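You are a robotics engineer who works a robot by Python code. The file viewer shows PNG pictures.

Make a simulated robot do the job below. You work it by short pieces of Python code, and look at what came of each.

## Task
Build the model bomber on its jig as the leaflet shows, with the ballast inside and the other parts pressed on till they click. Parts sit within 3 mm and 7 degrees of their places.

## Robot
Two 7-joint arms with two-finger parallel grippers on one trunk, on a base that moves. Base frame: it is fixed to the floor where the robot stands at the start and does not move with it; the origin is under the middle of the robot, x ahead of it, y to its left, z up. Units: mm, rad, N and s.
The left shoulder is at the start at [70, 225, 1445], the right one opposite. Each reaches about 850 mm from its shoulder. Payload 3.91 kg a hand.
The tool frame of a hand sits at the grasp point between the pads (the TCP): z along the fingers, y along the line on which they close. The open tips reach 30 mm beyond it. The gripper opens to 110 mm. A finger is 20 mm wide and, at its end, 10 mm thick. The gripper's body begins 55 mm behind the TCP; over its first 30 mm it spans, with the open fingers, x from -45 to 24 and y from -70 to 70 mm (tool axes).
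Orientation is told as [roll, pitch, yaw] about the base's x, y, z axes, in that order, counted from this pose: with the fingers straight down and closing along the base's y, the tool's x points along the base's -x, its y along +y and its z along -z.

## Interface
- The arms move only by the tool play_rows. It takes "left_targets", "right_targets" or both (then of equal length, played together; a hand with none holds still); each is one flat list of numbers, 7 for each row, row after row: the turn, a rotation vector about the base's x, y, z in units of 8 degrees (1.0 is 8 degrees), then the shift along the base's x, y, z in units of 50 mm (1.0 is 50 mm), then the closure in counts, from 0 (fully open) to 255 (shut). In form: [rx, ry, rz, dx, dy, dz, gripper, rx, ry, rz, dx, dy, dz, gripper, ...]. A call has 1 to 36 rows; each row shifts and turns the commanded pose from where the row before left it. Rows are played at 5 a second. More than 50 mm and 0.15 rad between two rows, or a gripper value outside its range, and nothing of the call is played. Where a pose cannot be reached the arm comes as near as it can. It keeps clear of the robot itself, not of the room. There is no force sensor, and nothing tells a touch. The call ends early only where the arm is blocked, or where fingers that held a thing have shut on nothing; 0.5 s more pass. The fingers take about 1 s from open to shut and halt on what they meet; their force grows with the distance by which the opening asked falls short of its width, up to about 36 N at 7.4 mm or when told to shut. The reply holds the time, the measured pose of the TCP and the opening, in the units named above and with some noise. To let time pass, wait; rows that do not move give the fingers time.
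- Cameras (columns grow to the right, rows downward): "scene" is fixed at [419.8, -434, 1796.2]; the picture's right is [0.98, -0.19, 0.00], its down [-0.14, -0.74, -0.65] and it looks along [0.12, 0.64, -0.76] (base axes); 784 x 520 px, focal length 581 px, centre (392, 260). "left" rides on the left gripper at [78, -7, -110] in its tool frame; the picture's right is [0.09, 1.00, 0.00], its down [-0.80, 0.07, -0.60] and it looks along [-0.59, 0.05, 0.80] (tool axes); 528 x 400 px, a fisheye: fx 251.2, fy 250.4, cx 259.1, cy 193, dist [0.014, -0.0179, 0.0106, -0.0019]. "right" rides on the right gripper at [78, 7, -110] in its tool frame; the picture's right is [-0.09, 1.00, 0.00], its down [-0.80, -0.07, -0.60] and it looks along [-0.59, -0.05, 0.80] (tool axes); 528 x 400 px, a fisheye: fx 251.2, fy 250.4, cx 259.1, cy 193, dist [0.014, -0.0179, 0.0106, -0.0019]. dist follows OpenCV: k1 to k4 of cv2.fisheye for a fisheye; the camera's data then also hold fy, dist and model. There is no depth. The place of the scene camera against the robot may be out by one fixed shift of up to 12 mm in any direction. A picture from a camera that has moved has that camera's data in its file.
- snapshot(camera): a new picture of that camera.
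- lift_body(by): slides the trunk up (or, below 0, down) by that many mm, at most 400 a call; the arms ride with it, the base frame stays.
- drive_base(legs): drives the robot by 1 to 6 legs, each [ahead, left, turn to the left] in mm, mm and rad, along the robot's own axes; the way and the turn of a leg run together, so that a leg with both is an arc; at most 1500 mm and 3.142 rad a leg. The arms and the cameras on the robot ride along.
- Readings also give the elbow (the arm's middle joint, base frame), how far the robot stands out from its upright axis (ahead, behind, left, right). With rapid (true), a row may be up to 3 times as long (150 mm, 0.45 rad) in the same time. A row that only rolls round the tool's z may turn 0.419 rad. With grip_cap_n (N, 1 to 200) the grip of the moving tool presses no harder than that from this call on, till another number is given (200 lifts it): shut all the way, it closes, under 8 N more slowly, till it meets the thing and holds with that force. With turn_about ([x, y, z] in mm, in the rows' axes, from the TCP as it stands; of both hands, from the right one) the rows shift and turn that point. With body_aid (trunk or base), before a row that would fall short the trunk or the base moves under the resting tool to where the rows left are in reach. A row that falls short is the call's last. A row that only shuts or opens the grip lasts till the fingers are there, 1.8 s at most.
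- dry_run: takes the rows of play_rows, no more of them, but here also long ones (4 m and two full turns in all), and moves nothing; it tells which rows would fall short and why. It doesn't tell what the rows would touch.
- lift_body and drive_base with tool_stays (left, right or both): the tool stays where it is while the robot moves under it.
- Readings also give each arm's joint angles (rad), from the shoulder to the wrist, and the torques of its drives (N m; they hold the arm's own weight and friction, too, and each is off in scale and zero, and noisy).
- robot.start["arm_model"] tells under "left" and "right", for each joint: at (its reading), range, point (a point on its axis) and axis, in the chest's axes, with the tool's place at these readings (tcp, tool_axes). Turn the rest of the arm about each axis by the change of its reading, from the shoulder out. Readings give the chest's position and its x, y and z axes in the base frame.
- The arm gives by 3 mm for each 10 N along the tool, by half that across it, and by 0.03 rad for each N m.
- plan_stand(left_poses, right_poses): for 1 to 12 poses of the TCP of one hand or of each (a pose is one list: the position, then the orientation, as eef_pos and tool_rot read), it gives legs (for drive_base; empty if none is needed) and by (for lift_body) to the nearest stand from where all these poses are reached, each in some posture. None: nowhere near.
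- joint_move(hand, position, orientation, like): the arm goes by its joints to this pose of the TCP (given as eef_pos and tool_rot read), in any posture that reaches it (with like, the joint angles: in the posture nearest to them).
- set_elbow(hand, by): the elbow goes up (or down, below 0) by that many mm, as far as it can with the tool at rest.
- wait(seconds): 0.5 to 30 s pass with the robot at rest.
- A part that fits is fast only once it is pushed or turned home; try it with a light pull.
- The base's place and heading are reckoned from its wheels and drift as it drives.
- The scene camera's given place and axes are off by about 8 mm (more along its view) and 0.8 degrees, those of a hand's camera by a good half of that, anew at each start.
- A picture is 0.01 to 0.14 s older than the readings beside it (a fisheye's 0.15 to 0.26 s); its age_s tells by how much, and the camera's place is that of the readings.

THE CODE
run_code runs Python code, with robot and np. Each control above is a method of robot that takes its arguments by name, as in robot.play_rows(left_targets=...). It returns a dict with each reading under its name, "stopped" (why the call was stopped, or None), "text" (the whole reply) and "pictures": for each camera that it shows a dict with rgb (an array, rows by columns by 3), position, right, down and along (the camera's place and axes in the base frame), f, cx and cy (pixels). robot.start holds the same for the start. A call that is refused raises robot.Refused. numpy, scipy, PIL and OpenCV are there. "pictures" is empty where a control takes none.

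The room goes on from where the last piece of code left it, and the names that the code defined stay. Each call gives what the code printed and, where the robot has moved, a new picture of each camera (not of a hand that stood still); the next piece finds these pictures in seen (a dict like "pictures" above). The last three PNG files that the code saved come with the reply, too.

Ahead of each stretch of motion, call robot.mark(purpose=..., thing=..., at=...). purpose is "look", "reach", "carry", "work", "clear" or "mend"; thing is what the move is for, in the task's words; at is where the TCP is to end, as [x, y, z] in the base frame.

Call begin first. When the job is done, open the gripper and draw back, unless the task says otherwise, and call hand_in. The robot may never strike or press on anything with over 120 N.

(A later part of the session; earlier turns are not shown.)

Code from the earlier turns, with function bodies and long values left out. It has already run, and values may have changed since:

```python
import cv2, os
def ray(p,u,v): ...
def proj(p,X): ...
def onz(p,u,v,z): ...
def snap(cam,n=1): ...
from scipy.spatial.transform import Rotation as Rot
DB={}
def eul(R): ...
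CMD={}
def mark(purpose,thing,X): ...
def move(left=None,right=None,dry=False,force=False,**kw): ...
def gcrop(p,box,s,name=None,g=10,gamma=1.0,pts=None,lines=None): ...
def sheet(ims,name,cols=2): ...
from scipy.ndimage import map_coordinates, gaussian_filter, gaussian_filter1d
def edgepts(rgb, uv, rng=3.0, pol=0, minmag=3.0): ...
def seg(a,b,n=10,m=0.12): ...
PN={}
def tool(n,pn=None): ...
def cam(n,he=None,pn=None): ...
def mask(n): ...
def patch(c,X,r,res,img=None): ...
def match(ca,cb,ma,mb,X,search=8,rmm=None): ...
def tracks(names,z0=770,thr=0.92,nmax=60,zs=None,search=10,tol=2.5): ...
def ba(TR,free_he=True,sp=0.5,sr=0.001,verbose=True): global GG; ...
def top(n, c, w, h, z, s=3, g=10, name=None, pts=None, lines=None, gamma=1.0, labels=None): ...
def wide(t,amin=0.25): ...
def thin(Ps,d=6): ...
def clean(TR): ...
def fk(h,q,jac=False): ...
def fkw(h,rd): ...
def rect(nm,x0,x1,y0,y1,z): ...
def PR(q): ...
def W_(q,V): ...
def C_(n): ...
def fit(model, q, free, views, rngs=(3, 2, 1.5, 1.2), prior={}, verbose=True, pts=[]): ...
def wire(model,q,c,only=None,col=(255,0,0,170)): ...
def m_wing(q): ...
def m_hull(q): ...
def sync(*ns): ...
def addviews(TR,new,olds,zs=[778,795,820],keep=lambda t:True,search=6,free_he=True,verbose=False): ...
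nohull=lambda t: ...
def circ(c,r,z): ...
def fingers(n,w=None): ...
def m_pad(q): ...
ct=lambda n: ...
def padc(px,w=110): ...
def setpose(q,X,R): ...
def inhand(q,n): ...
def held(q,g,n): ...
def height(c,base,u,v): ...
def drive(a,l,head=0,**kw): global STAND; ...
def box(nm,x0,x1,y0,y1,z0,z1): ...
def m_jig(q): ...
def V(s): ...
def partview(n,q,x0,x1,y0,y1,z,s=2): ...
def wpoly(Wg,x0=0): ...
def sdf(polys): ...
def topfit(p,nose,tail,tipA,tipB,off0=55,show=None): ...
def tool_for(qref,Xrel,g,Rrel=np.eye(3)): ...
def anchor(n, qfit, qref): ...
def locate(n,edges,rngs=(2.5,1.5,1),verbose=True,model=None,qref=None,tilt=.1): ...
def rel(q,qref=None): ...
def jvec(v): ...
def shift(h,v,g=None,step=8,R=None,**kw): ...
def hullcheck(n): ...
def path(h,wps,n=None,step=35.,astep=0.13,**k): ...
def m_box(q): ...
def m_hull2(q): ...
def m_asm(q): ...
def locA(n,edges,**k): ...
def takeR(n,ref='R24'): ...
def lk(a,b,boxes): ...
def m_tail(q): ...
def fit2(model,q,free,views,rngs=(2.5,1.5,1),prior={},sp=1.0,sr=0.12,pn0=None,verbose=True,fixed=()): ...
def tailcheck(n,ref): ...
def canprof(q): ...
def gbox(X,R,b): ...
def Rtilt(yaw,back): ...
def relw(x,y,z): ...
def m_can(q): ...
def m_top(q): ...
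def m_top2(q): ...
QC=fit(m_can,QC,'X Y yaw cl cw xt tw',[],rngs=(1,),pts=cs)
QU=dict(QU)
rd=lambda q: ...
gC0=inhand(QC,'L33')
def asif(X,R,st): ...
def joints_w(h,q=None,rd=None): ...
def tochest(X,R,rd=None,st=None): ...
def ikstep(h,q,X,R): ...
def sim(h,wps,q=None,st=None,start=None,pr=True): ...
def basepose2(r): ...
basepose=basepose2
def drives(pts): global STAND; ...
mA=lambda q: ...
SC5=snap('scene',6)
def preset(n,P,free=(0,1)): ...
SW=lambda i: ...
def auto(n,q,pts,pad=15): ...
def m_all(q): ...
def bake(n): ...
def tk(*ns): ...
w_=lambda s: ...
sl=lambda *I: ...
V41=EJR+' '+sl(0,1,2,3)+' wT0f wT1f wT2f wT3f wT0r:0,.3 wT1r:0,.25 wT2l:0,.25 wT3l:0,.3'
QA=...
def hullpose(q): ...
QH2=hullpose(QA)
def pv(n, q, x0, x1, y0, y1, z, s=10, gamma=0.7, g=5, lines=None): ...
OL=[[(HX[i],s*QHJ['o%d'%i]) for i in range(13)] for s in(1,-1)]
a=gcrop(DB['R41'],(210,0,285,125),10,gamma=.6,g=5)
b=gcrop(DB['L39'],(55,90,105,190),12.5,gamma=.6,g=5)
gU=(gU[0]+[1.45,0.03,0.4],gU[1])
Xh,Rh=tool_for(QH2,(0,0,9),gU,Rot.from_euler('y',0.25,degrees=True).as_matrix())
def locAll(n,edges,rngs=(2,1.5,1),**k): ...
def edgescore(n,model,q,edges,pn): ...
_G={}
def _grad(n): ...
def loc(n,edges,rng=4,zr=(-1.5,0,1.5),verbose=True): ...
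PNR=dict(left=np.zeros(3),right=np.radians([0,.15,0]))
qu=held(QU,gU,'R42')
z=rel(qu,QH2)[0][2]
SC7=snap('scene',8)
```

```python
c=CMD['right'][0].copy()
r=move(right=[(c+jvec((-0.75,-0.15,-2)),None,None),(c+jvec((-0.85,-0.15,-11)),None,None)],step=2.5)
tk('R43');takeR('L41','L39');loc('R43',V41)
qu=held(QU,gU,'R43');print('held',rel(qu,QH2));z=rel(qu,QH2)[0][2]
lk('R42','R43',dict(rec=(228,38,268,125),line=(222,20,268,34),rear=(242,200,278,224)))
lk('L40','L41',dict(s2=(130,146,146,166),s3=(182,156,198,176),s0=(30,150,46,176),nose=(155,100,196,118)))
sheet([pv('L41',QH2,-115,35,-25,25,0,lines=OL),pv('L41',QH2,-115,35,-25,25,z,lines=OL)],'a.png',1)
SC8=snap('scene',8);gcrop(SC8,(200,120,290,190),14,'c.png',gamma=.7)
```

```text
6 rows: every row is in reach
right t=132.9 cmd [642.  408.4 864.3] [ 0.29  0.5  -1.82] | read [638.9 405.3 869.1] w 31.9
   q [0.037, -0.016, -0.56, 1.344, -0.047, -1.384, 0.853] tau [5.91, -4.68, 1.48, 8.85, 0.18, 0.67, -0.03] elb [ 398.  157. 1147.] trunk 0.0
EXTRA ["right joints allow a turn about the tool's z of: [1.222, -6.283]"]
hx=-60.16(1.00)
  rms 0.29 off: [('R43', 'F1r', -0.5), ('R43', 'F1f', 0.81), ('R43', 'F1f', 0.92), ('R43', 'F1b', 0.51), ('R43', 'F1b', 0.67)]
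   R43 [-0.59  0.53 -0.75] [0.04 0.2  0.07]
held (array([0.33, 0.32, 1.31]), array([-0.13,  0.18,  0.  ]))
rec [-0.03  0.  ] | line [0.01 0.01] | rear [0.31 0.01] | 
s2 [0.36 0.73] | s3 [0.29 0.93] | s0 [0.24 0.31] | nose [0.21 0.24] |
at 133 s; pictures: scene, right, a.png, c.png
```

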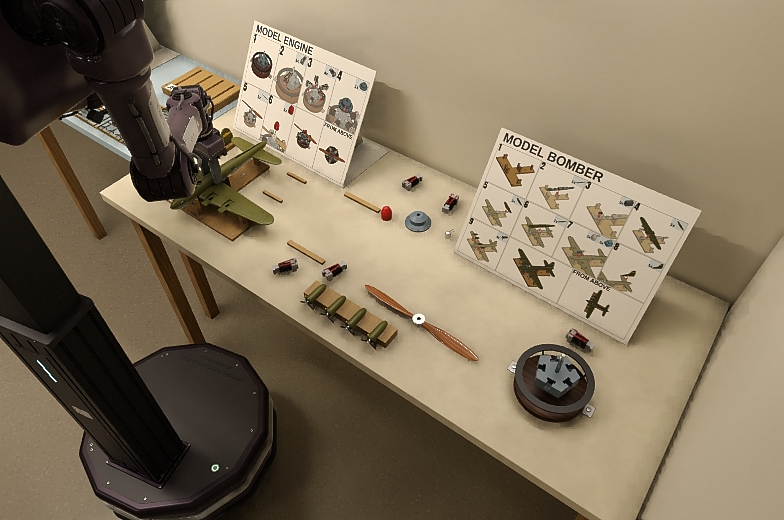

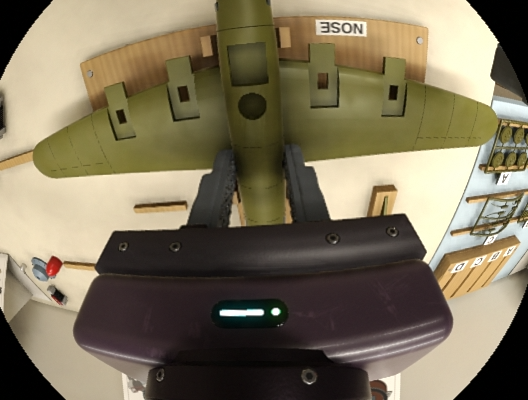

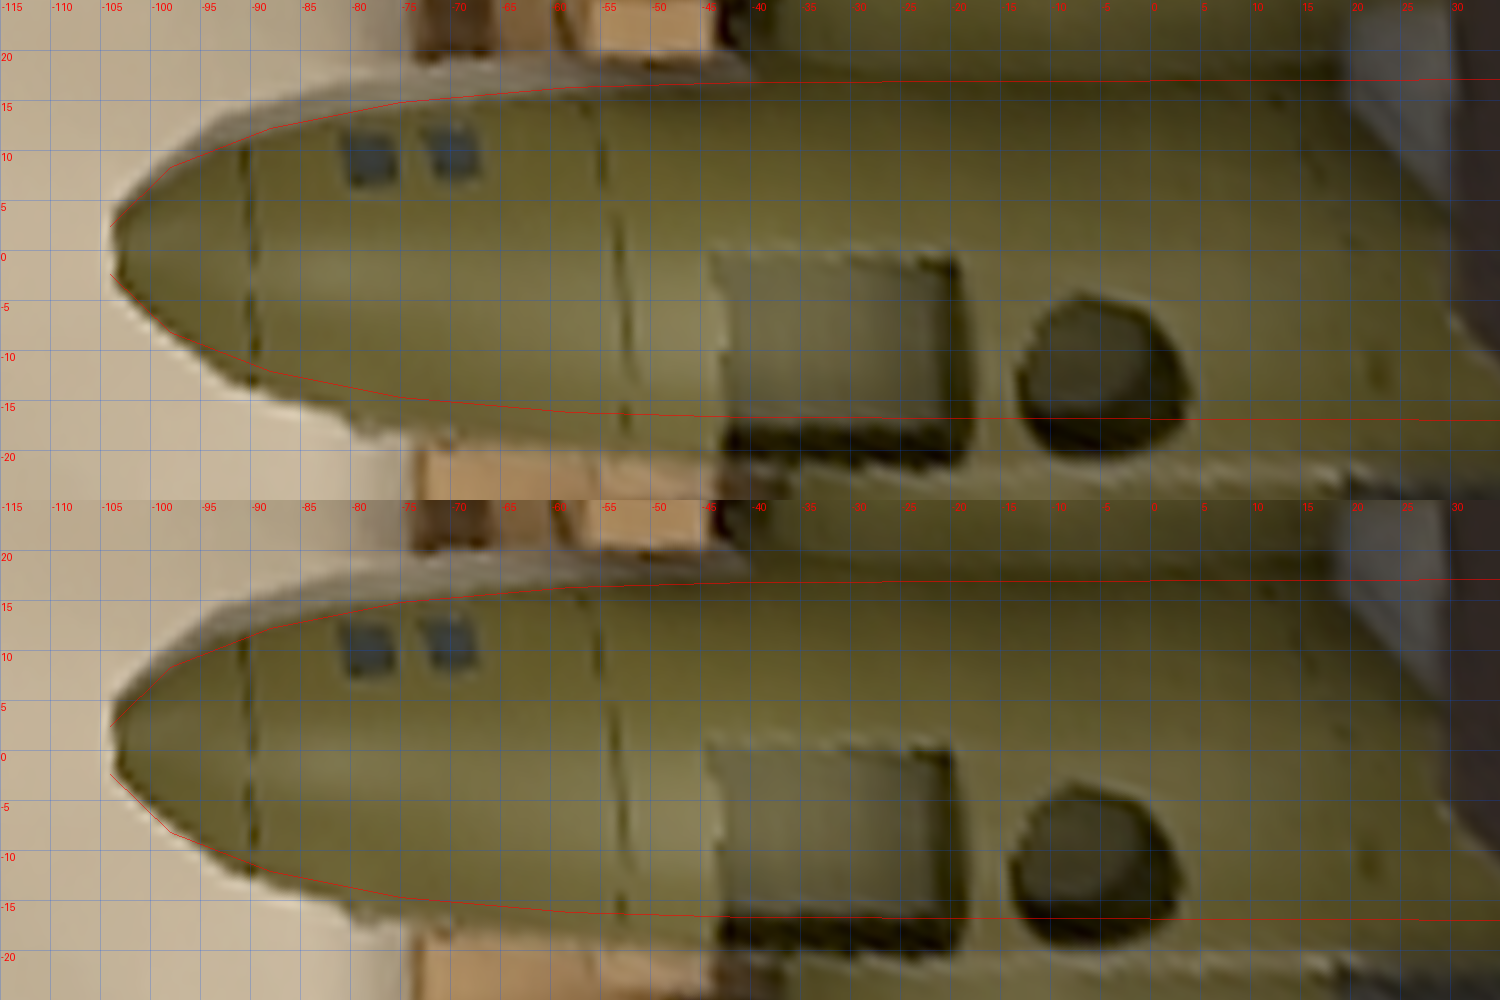

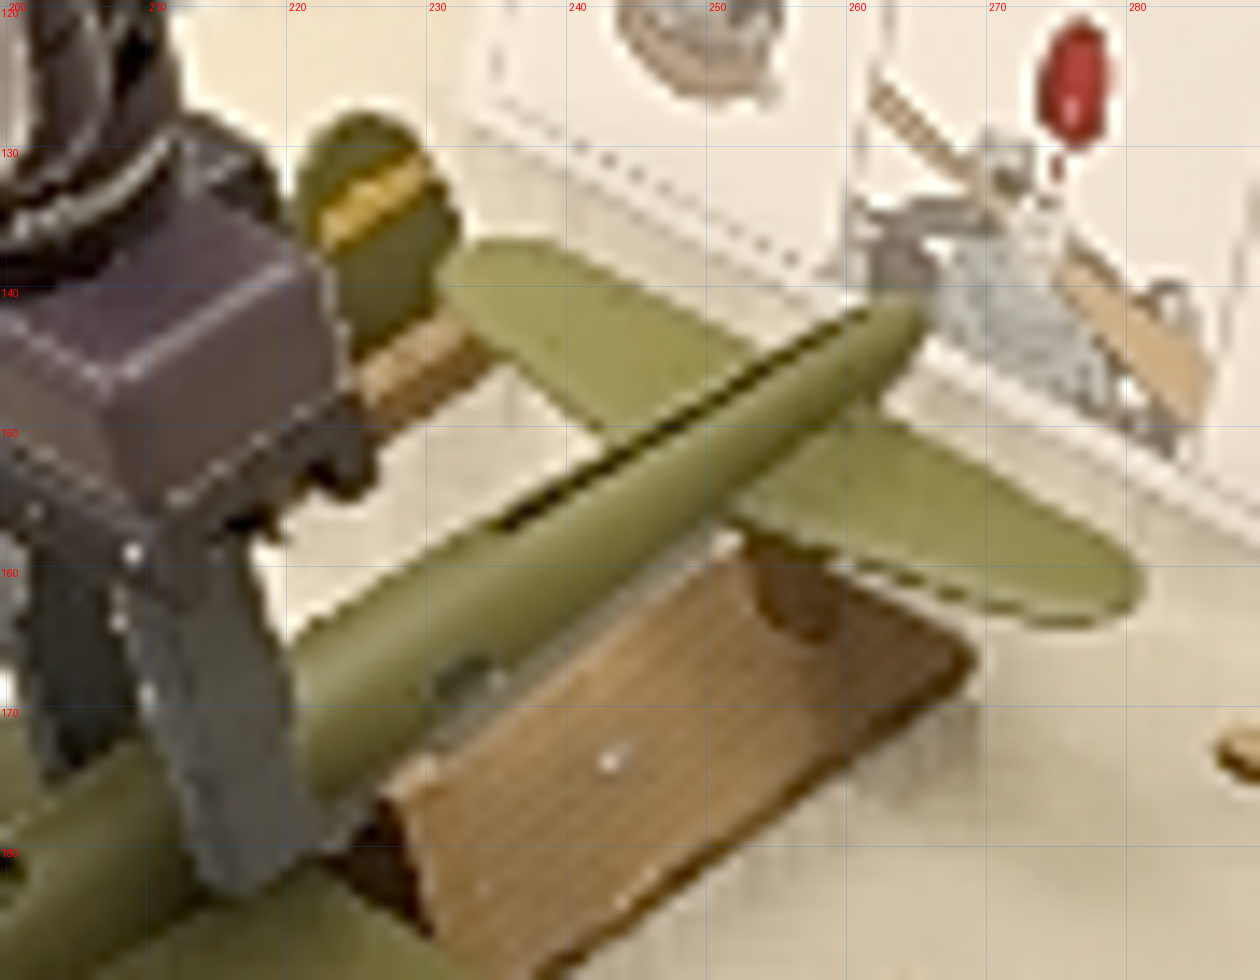

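```python
def force(h,rd,rd0):
    q=rd[h+'_joint angles'];J=fk(h,q,True)[2].copy();J[:3]/=1000;dt=np.array(rd[h+'_joint torques'])-rd0[h+'_joint torques']
    F=np.linalg.lstsq(J[:3].T,dt,rcond=None)[0];return (basepose(rd)[1]@F).round(1)
mark('work','upper hull',CMD['right'][0])
r=shift('right',(-0.5,0,-11),step=3)
print('F',force('right',r,DB['R42']['read']))
def hc(nr,nl):
    tk(nr);takeR(nl,'L39');loc(nr,V41,verbose=False)
    print('held',rel(held(QU,gU,nr),QH2))
    lk('R43',nr,dict(rec=(228,38,268,125),line=(222,20,268,34),rear=(242,200,278,224)))
    lk('L41',nl,dict(s2=(130,146,146,166),s3=(182,156,198,176),s0=(30,150,46,176),nose=(155,100,196,118),win=(92,92,102,112),rec=(76,133,98,184)))
hc('R44','L42')
a=gcrop(DB['L41'],(60,60,130,215),8,gamma=.6);b=gcrop(DB['L42'],(60,60,130,215),8,gamma=.6);sheet([a,b],'a.png')
```

```text
5 rows: every row is in reach
right t=134.6 cmd [641.5 408.4 853.3] [ 0.29  0.5  -1.82] | read [639.  405.5 869. ] w 31.9
   q [0.045, -0.021, -0.56, 1.33, -0.047, -1.381, 0.852] tau [1.75, -1.37, 0.39, -0.65, 0.11, 1.62, 0.03] elb [ 394.  159. 1146.] trunk 0.0
EXTRA ["right joints allow a turn about the tool's z of: [1.047, -6.283]"]
F [ 12.4  12.2 -41.9]
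held (array([0.3 , 0.45, 1.32]), array([-0.2 ,  0.09, -0.04]))
rec [-0.01  0.01] | line [-0.02  0.  ] | rear [-0.08 -0.  ] | 
s2 [1.1  0.76] | s3 [1.1  1.16] | s0 [0.93 0.85] | nose [0.93 1.08] | win [1.4  1.28] | rec [1.43 1.11] |
at 135 s; pictures: scene, a.png
```

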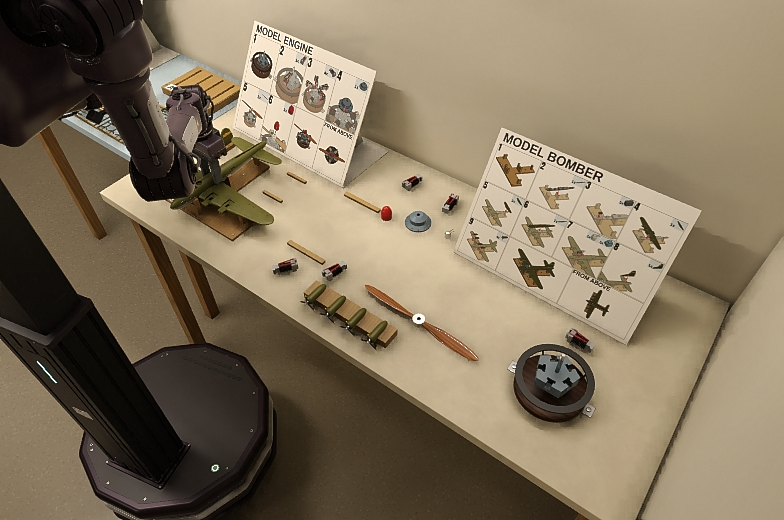

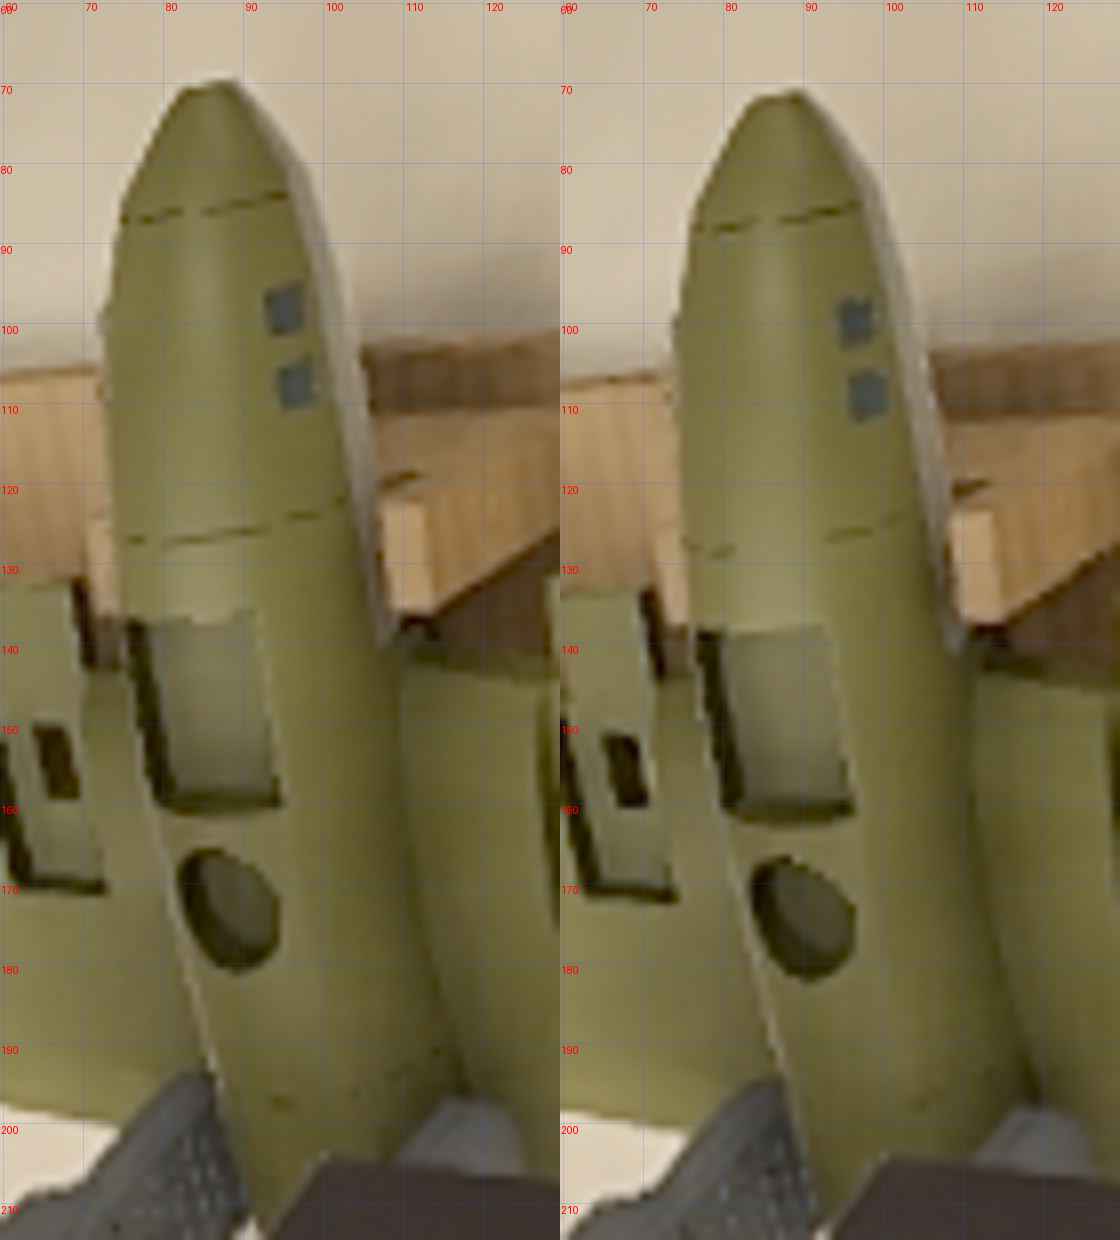

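```python
r=shift('right',(0.5,0,17.5),step=5)
print('F',force('right',r,DB['R42']['read']))
hc('R45','L43')
lk('R43','R45',dict(s1=(174,82,194,104),s2=(312,68,334,92),s3=(384,82,404,104),s0=(112,106,132,128)))
a=gcrop(DB['L41'],(60,60,130,215),8,gamma=.6);b=gcrop(DB['L43'],(60,60,130,215),8,gamma=.6);sheet([a,b],'a.png')
SC9=snap('scene',8);gcrop(SC9,(200,120,290,190),14,'c.png',gamma=.7)
```

```text
5 rows: every row is in reach
right t=136.3 cmd [642.  408.4 870.8] [ 0.29  0.5  -1.82] | read [640.3 403.7 873.3] w 31.9
   q [0.03, -0.016, -0.557, 1.363, -0.047, -1.395, 0.85] tau [7.34, -5.87, 1.35, 11.68, 0.16, 0.33, -0.02] elb [ 393.  152. 1147.] trunk 0.0
EXTRA ["right joints allow a turn about the tool's z of: [1.222, -6.283]"]
F [1.6 1.8 1.8]
held (array([0.29, 0.22, 1.41]), array([-0.07,  0.38,  0.05]))
rec [0.02 0.  ] | line [0.02 0.01] | rear [-0.19 -0.  ] | 
s2 [-1.54  1.21] | s3 [-1.06  1.85] | s0 [-1.71  0.94] | nose [-0.01 -0.15] | win [-2.27  0.61] | rec [-2.02  1.65] | 
s1 [ 0.07 -0.02] | s2 [0.12 0.24] | s3 [0.07 0.1 ] | s0 [ 0.04 -0.11] |
at 136 s; pictures: scene, right, a.png, c.png
```

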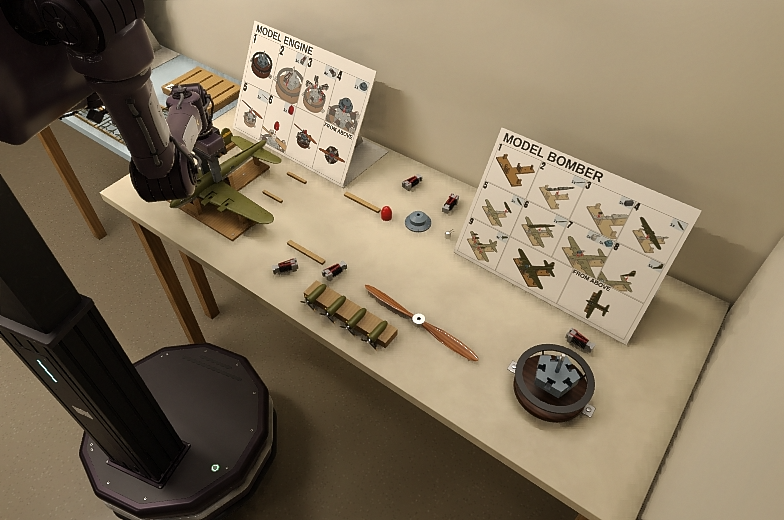

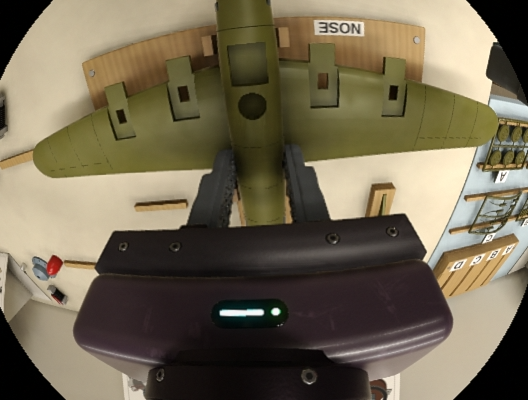

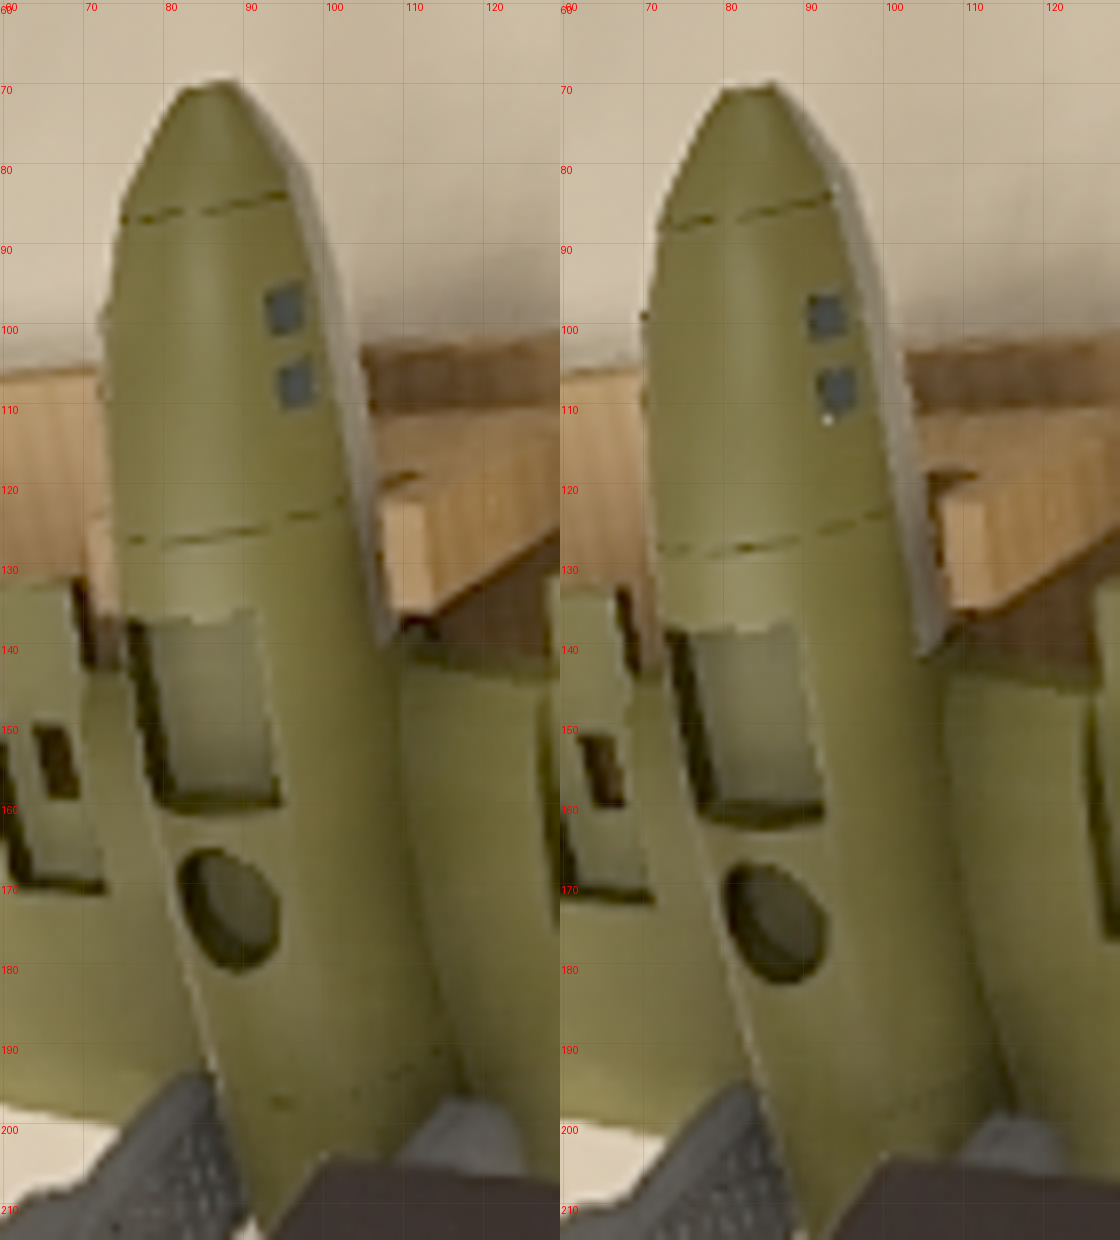

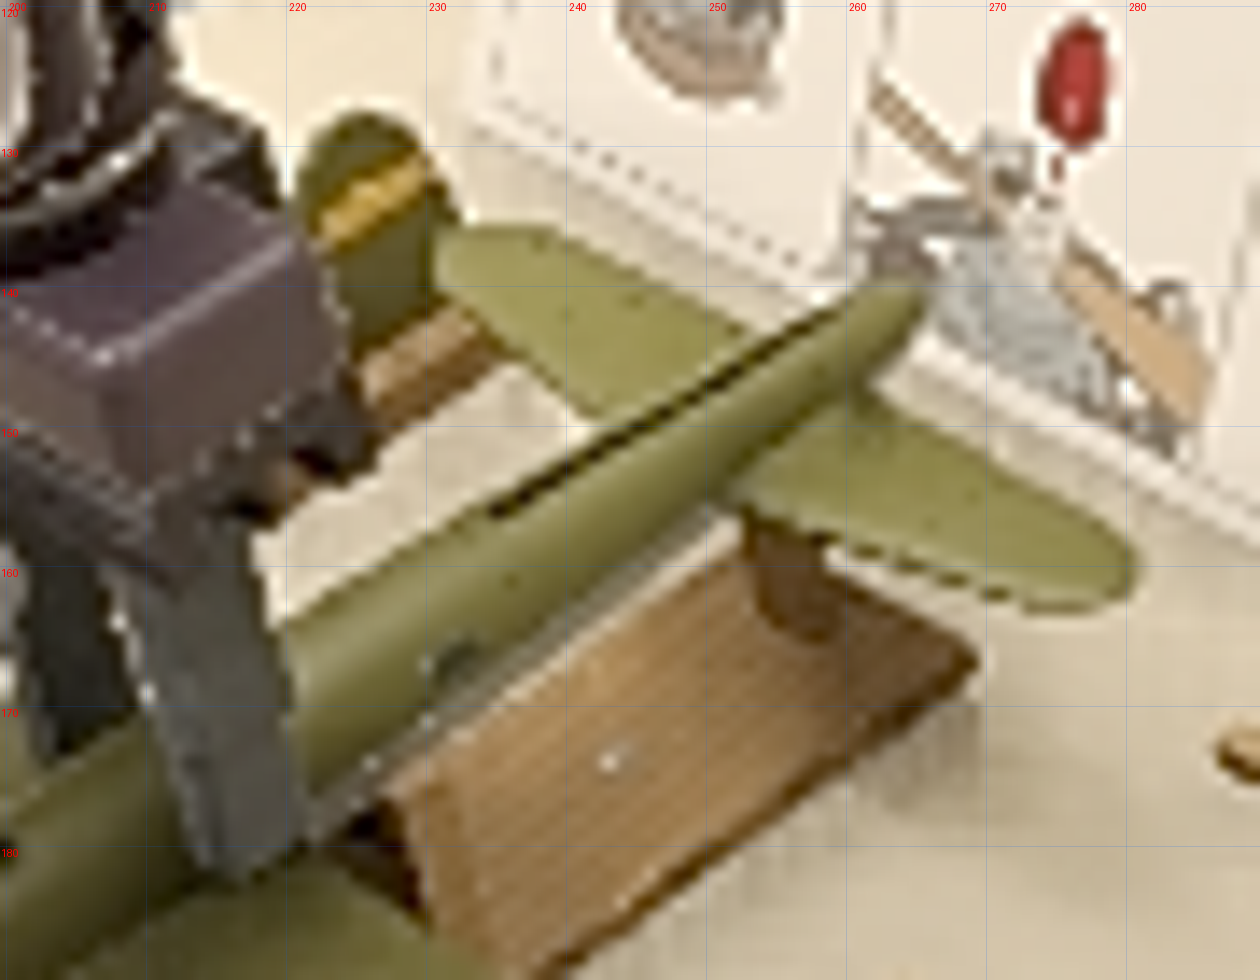

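```python
a=gcrop(DB['R40'],(40,150,190,380),5,gamma=.8);b=gcrop(DB['R40'],(95,188,127,220),24,gamma=.9,g=5);sheet([a,b],'a.png')
ims=[]
for n,X in(('L37',(857,-148,790)),('L32',(857,-148,790)),('L36',(857,-148,790)),('L31',(857,-148,790))):
    uv=proj(cam(n),np.array(X,float));print(n,uv,cam(n)['position']);u,v=uv.astype(int);ims.append(gcrop(DB[n],(u-20,v-20,u+20,v+20),18,gamma=.8,g=5))
sheet(ims,'b.png')
for n in DB:
    try:
        c=cam(n);uv=proj(c,np.array([857,-145,790.]));d=np.linalg.norm(c['position']-[857,-145,790])
        if 0<uv[0]<528 and 0<uv[1]<400 and d<420: print(n,uv.round(0),round(d),c['position'].round(0))
    except Exception as e: pass
gcrop(SC5,(435,218,470,260),24,'c.png',g=5)
```

```text
L37 [118.207 170.62 ] [ 737.907   48.834 1036.064]
L32 [207.479 300.967] [1004.917    3.174  965.006]
L36 [213.229 298.135] [1008.968   12.397  978.507]
L31 [322.635 158.106] [ 827.577   -2.776 1032.326]
L2 [149. 209.] 411 [ 566.  -84. 1074.]
L3 [121. 269.] 339 [566. -85. 954.]
L4 [81. 85.] 219 [ 722. -178.  959.]
L5 [ 47. 100.] 191 [ 720. -177.  919.]
L6 [ 49. 100.] 192 [ 720. -178.  920.]
L7 [106.  73.] 251 [ 721. -178.  999.]
L31 [322. 156.] 283 [ 828.   -3. 1032.]
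L32 [206. 299.] 273 [1005.    3.  965.]
L33 [206. 324.] 262 [1008.    9.  938.]
L34 [206. 324.] 262 [1008.    9.  938.]
L35 [211. 297.] 286 [1008.   11.  977.]
L36 [212. 297.] 289 [1009.   12.  979.]
L37 [120. 170.] 335 [ 738.   49. 1036.]
R40 [114. 205.] 414 [ 609.   54. 1055.]
at 136 s; pictures: a.png, b.png, c.png
```

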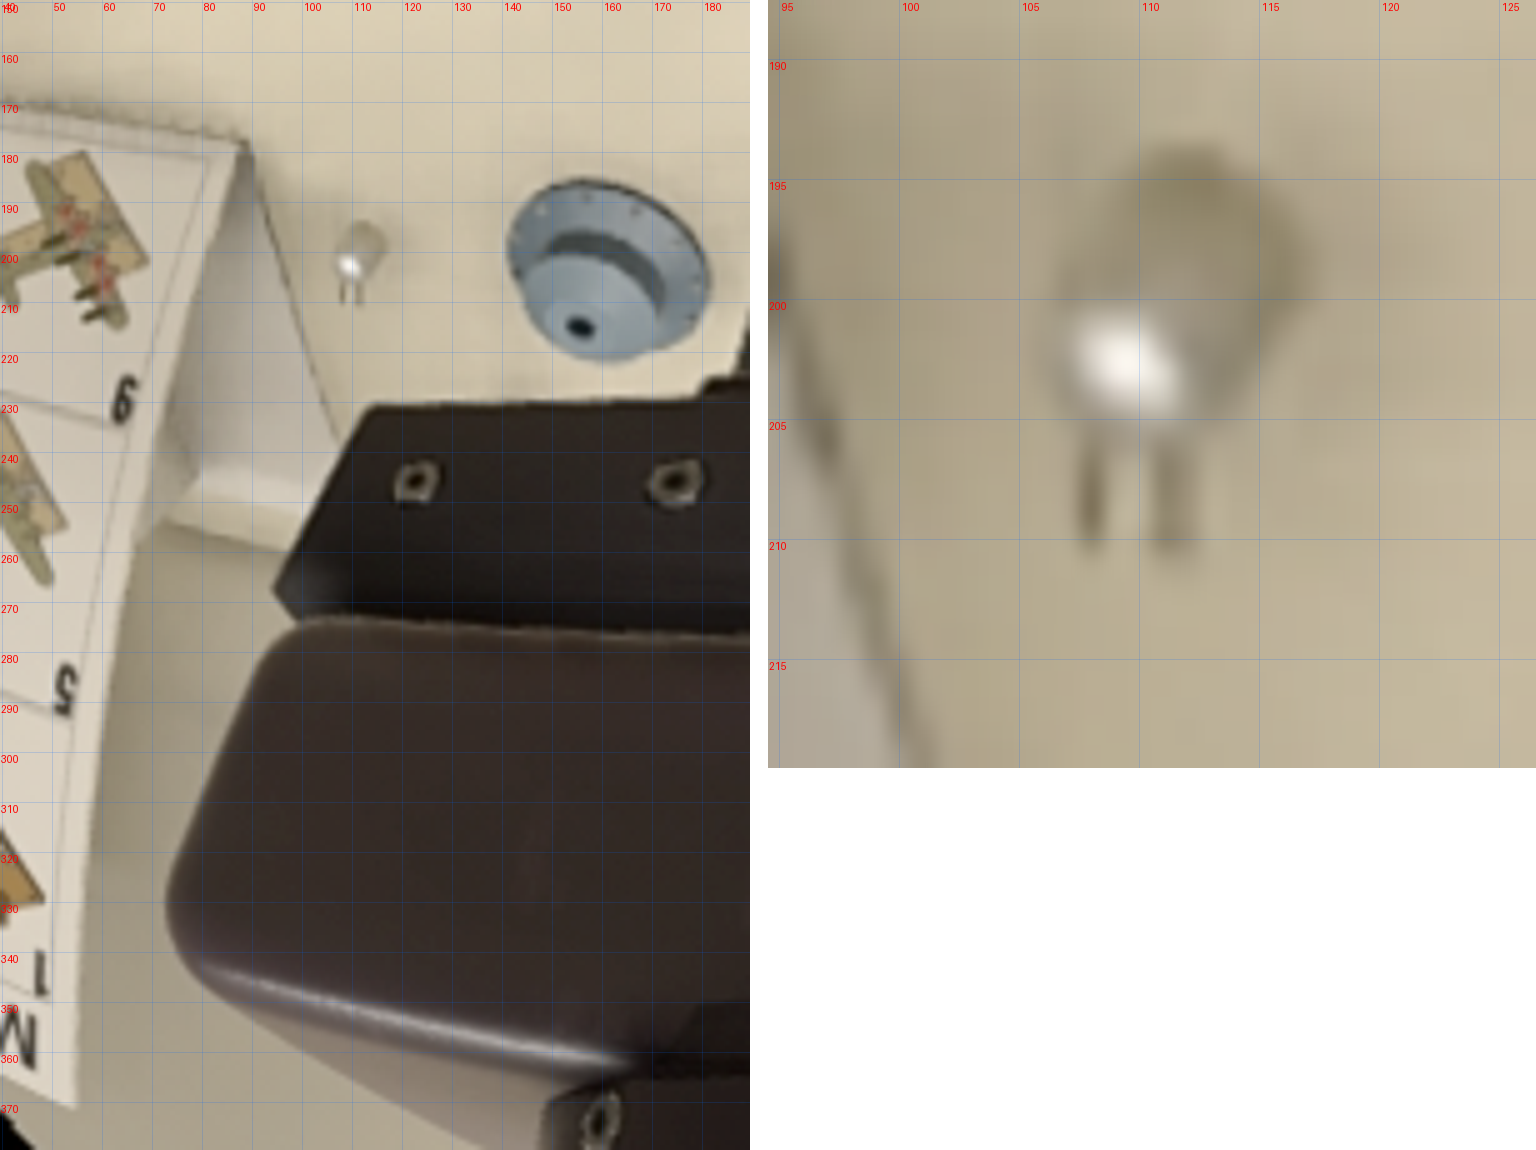

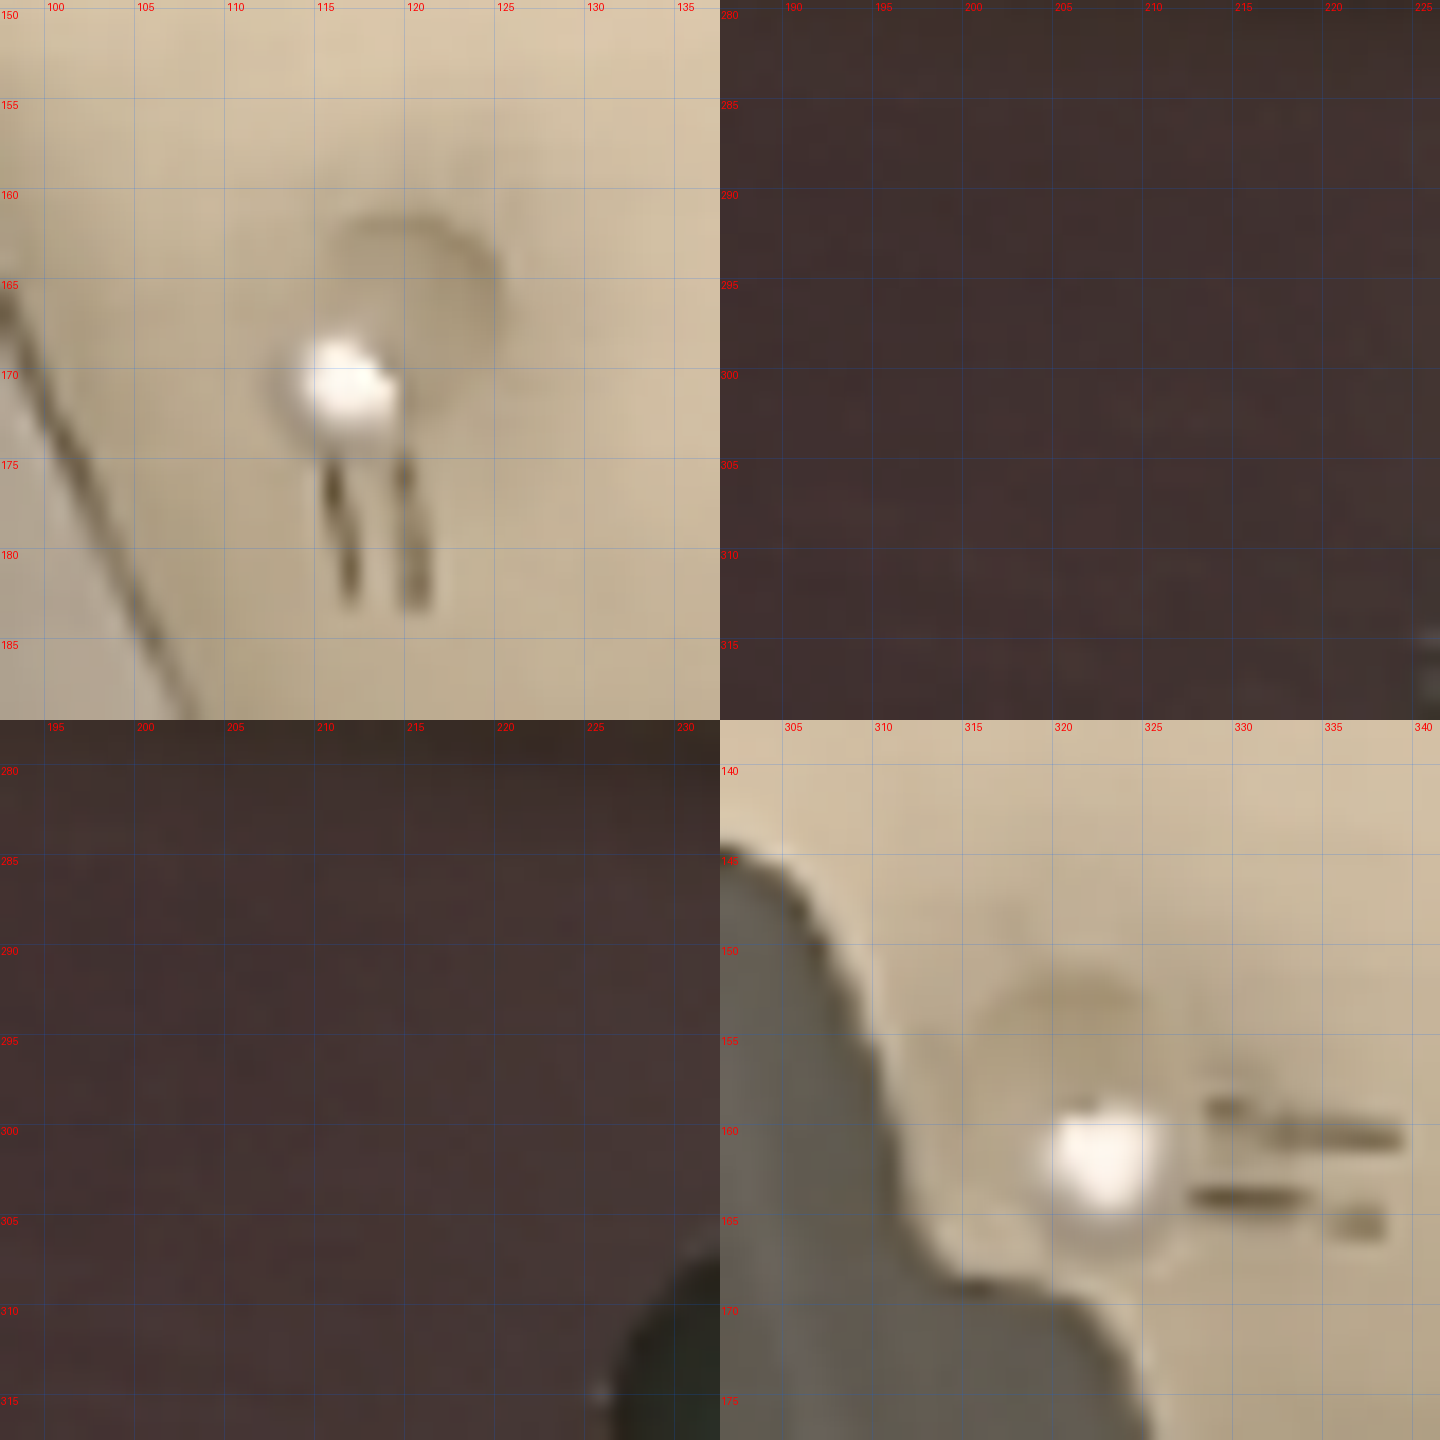

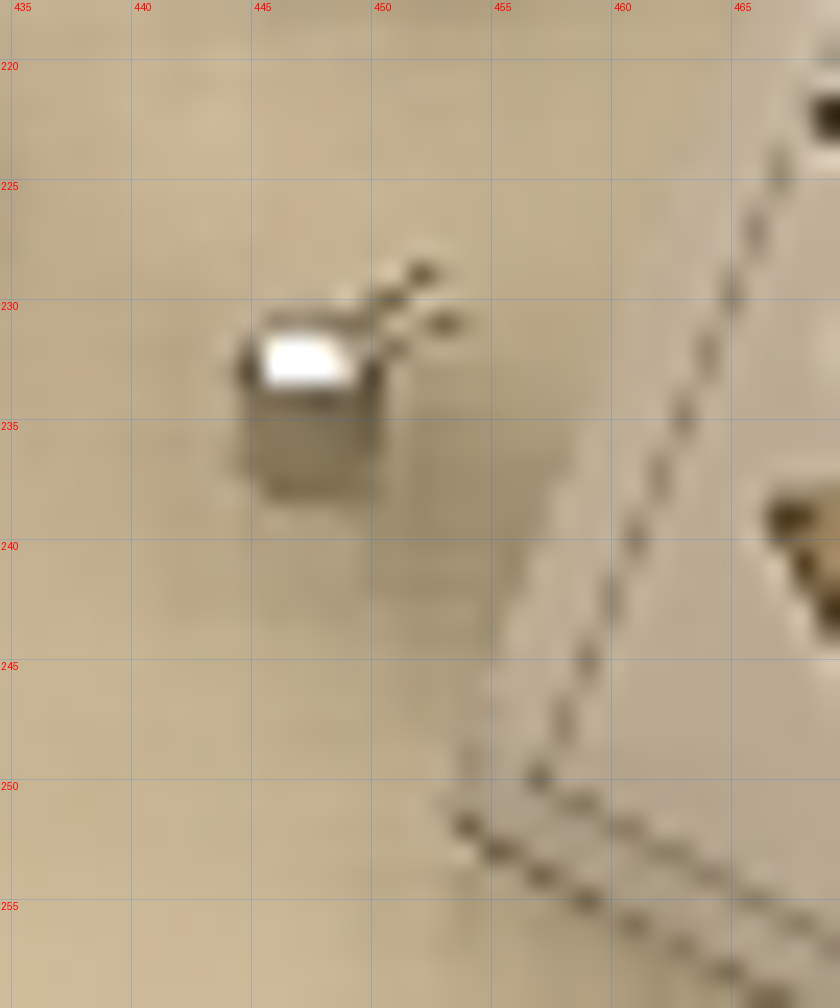

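```python
c40=cam('R40')
print('turret base',onz(c40,112.3,198.5,779.5),'top',onz(c40,109.5,202,796))
for z in(792,794): print('guns',[onz(c40,u,v,z).round(1) for u,v in((107.9,205.5),(108,210.7),(111,205.8),(111.5,211))])
c37=cam('L37');g=[onz(c37,u,v,793) for u,v in((115.9,175),(117.2,183.3),(120,175),(120.7,183.6))];print(g,np.degrees(np.arctan2(*((g[1]+g[3]-g[0]-g[2])[[1,0]]))),onz(c37,119.8,167,779.5))
P0=onz(c40,88.5,178,779.5);P1=onz(c40,40,169.5,779.5);print('leaflet corner',P0,P1,'rear',onz(c40,107,238,779.5))
d=(P1-P0)[:2];d/=np.linalg.norm(d);o=c40['position'];rr=ray(c40,54.5,371);rr=rr[1] if isinstance(rr,tuple) else rr
t=((P0-o)[:2]@d)/(rr[:2]@d);Pt=o+t*rr;print('top corner',Pt,np.degrees(np.arctan2(np.linalg.norm((Pt-P0)[:2]),Pt[2]-P0[2])))
print('dome',onz(c40,161,203,779.5))
ims=[]
for n in('L5','L4'):
    uv=proj(cam(n),np.array((857,-143,790.)));u,v=uv.astype(int);ims.append(gcrop(DB[n],(u-25,v-20,u+20,v+25),16,gamma=.9,g=5))
sheet(ims,'b.png')
for zt in(1444,1404,1384):
  for tl in(15,22,30):
    R=Rtilt(-18,tl);X=np.array([853,-148,790])-31*R[:,2];print(zt,tl,end=' ');sim('right',[(X,R)],st=(255,339.5,12.3,zt))
```

```text
turret base [ 853.526 -151.557  779.5  ] top [ 846.648 -146.544  796.   ]
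guns [array([ 858.1, -155. ,  792. ]), array([ 869.5, -158.2,  792. ]), array([ 857.9, -149. ,  792. ]), array([ 869.1, -151.3,  792. ])]
guns [array([ 856.3, -153.4,  794. ]), array([ 867.5, -156.6,  794. ]), array([ 856. , -147.4,  794. ]), array([ 867.1, -149.7,  794. ])]
[array([ 861.072, -152.205,  793.   ]), array([ 873.388, -156.319,  793.   ]), array([ 862.099, -145.892,  793.   ]), array([ 874.653, -151.012,  793.   ])] -20.370105067701765 [ 857.301 -151.332  779.5  ]
leaflet corner [ 817.513 -187.936  779.5  ] [ 809.472 -300.429  779.5  ] rear [ 954.653 -194.05   779.5  ]
top corner [ 972.822 -199.036 1041.737] 30.70009570063739
dome [851.173 -65.725 779.5  ]
1444 15 [ 845. -146.  820.] [ 0.62  0.54  0.56  0.1  -0.12 -0.64 -0.14] err 0.030 elbow(rel) [ 227. -388. -195.] j5(rel) [ 374. -538. -388.]
1444 22 [ 842. -144.  819.] [ 0.44  0.54  0.28  0.31 -0.34 -0.49  0.32] err 0.000 elbow(rel) [ 193. -384. -221.] j5(rel) [ 351. -543. -398.]
1444 30 [ 838. -143.  817.] [ 0.26  0.53  0.19  0.52 -0.32 -0.36  0.5 ] err 0.000 elbow(rel) [ 153. -381. -242.] j5(rel) [ 327. -531. -412.]
1404 15 [ 845. -146.  820.] [ 0.39  0.52  0.44  0.55 -0.4  -0.83  0.27] err 0.000 elbow(rel) [ 181. -381. -230.] j5(rel) [ 364. -555. -363.]
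1404 22 [ 842. -144.  819.] [ 0.25  0.5   0.41  0.71 -0.42 -0.71  0.39] err 0.000 elbow(rel) [ 148. -376. -246.] j5(rel) [ 341. -546. -371.]
1404 30 [ 838. -143.  817.] [ 0.12  0.51  0.32  0.83 -0.38 -0.54  0.52] err 0.000 elbow(rel) [ 116. -378. -254.] j5(rel) [ 319. -534. -382.]
1384 15 [ 845. -146.  820.] [ 0.33  0.49  0.51  0.69 -0.43 -0.92  0.29] err 0.000 elbow(rel) [ 168. -375. -239.] j5(rel) [ 361. -556. -349.]
1384 22 [ 842. -144.  819.] [ 0.21  0.48  0.47  0.83 -0.45 -0.79  0.39] err 0.000 elbow(rel) [ 138. -371. -252.] j5(rel) [ 338. -546. -357.]
1384 30 [ 838. -143.  817.] [ 0.08  0.5   0.38  0.93 -0.41 -0.61  0.52] err 0.000 elbow(rel) [ 105. -375. -258.] j5(rel) [ 316. -535. -366.]
at 136 s; pictures: b.png
```

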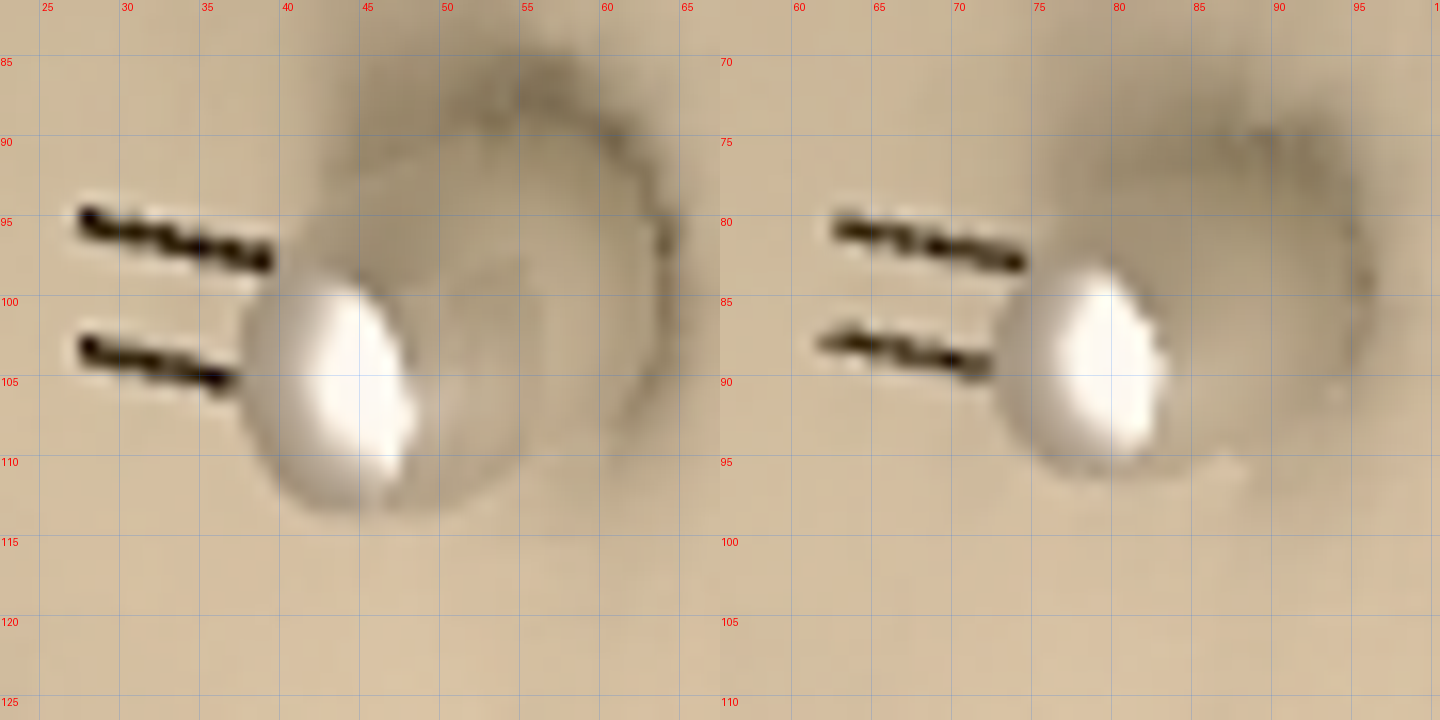

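```python
nL=np.cross(P1-P0,Pt-P0);nL/=np.linalg.norm(nL);nL*=-np.sign(nL[0]);eL=(P0-P1)/np.linalg.norm(P0-P1)
GP=np.array([(x,y,z) for x in(-24,24) for y in np.linspace(-54,54,13) for z in(-54,-85,-120)]+[(-45,y,z) for y in(-22,0,22) for z in(-54,-85,-120)]+[(45*np.cos(t),55*np.sin(t),z) for t in np.linspace(0,6.3,16) for z in(-160,-190,-220)]+[(x,y,z) for x in(-10,10) for y in(-28,28) for z in(31,0,-30)])
def clearL(X,R):
    P=GP@R.T+X-P0;s=P@nL;e=np.maximum(P@eL,0);return np.min(np.where(s>0,np.hypot(s,e),np.where(e>0,e,s)))
for tl in(0,10,15,20):
    R=Rtilt(-18,tl);X=np.array([852,-151,788])-31*R[:,2];print(tl,round(clearL(X,R),1),round(clearL(X+[0,0,68],R),1))
qc=held(QC,gC0,'L37');qc.update(cw=19,tw=15.3)
a=gcrop(DB['L37'],(235,122,292,182),14,gamma=.7,g=5);b=gcrop(DB['L38'],(235,122,292,182),14,gamma=.7,g=5);
c_=gcrop(DB['L37'],(235,122,292,182),14,gamma=.7,g=5,lines=wire(m_can,qc,'L37'));d_=gcrop(DB['L43'],(235,122,292,182),14,gamma=.7,g=5)
sheet([a,b,c_,d_],'a.png')
qc=held(QC,gC0,'L39');uv=proj(cam('R45'),PR(qc)[0]);print(uv)
```

```text
0 7.1 13.4
10 9.8 14.1
15 9.8 14.6
20 9.9 15.1
[502.248  63.546]
at 136 s; pictures: a.png
```

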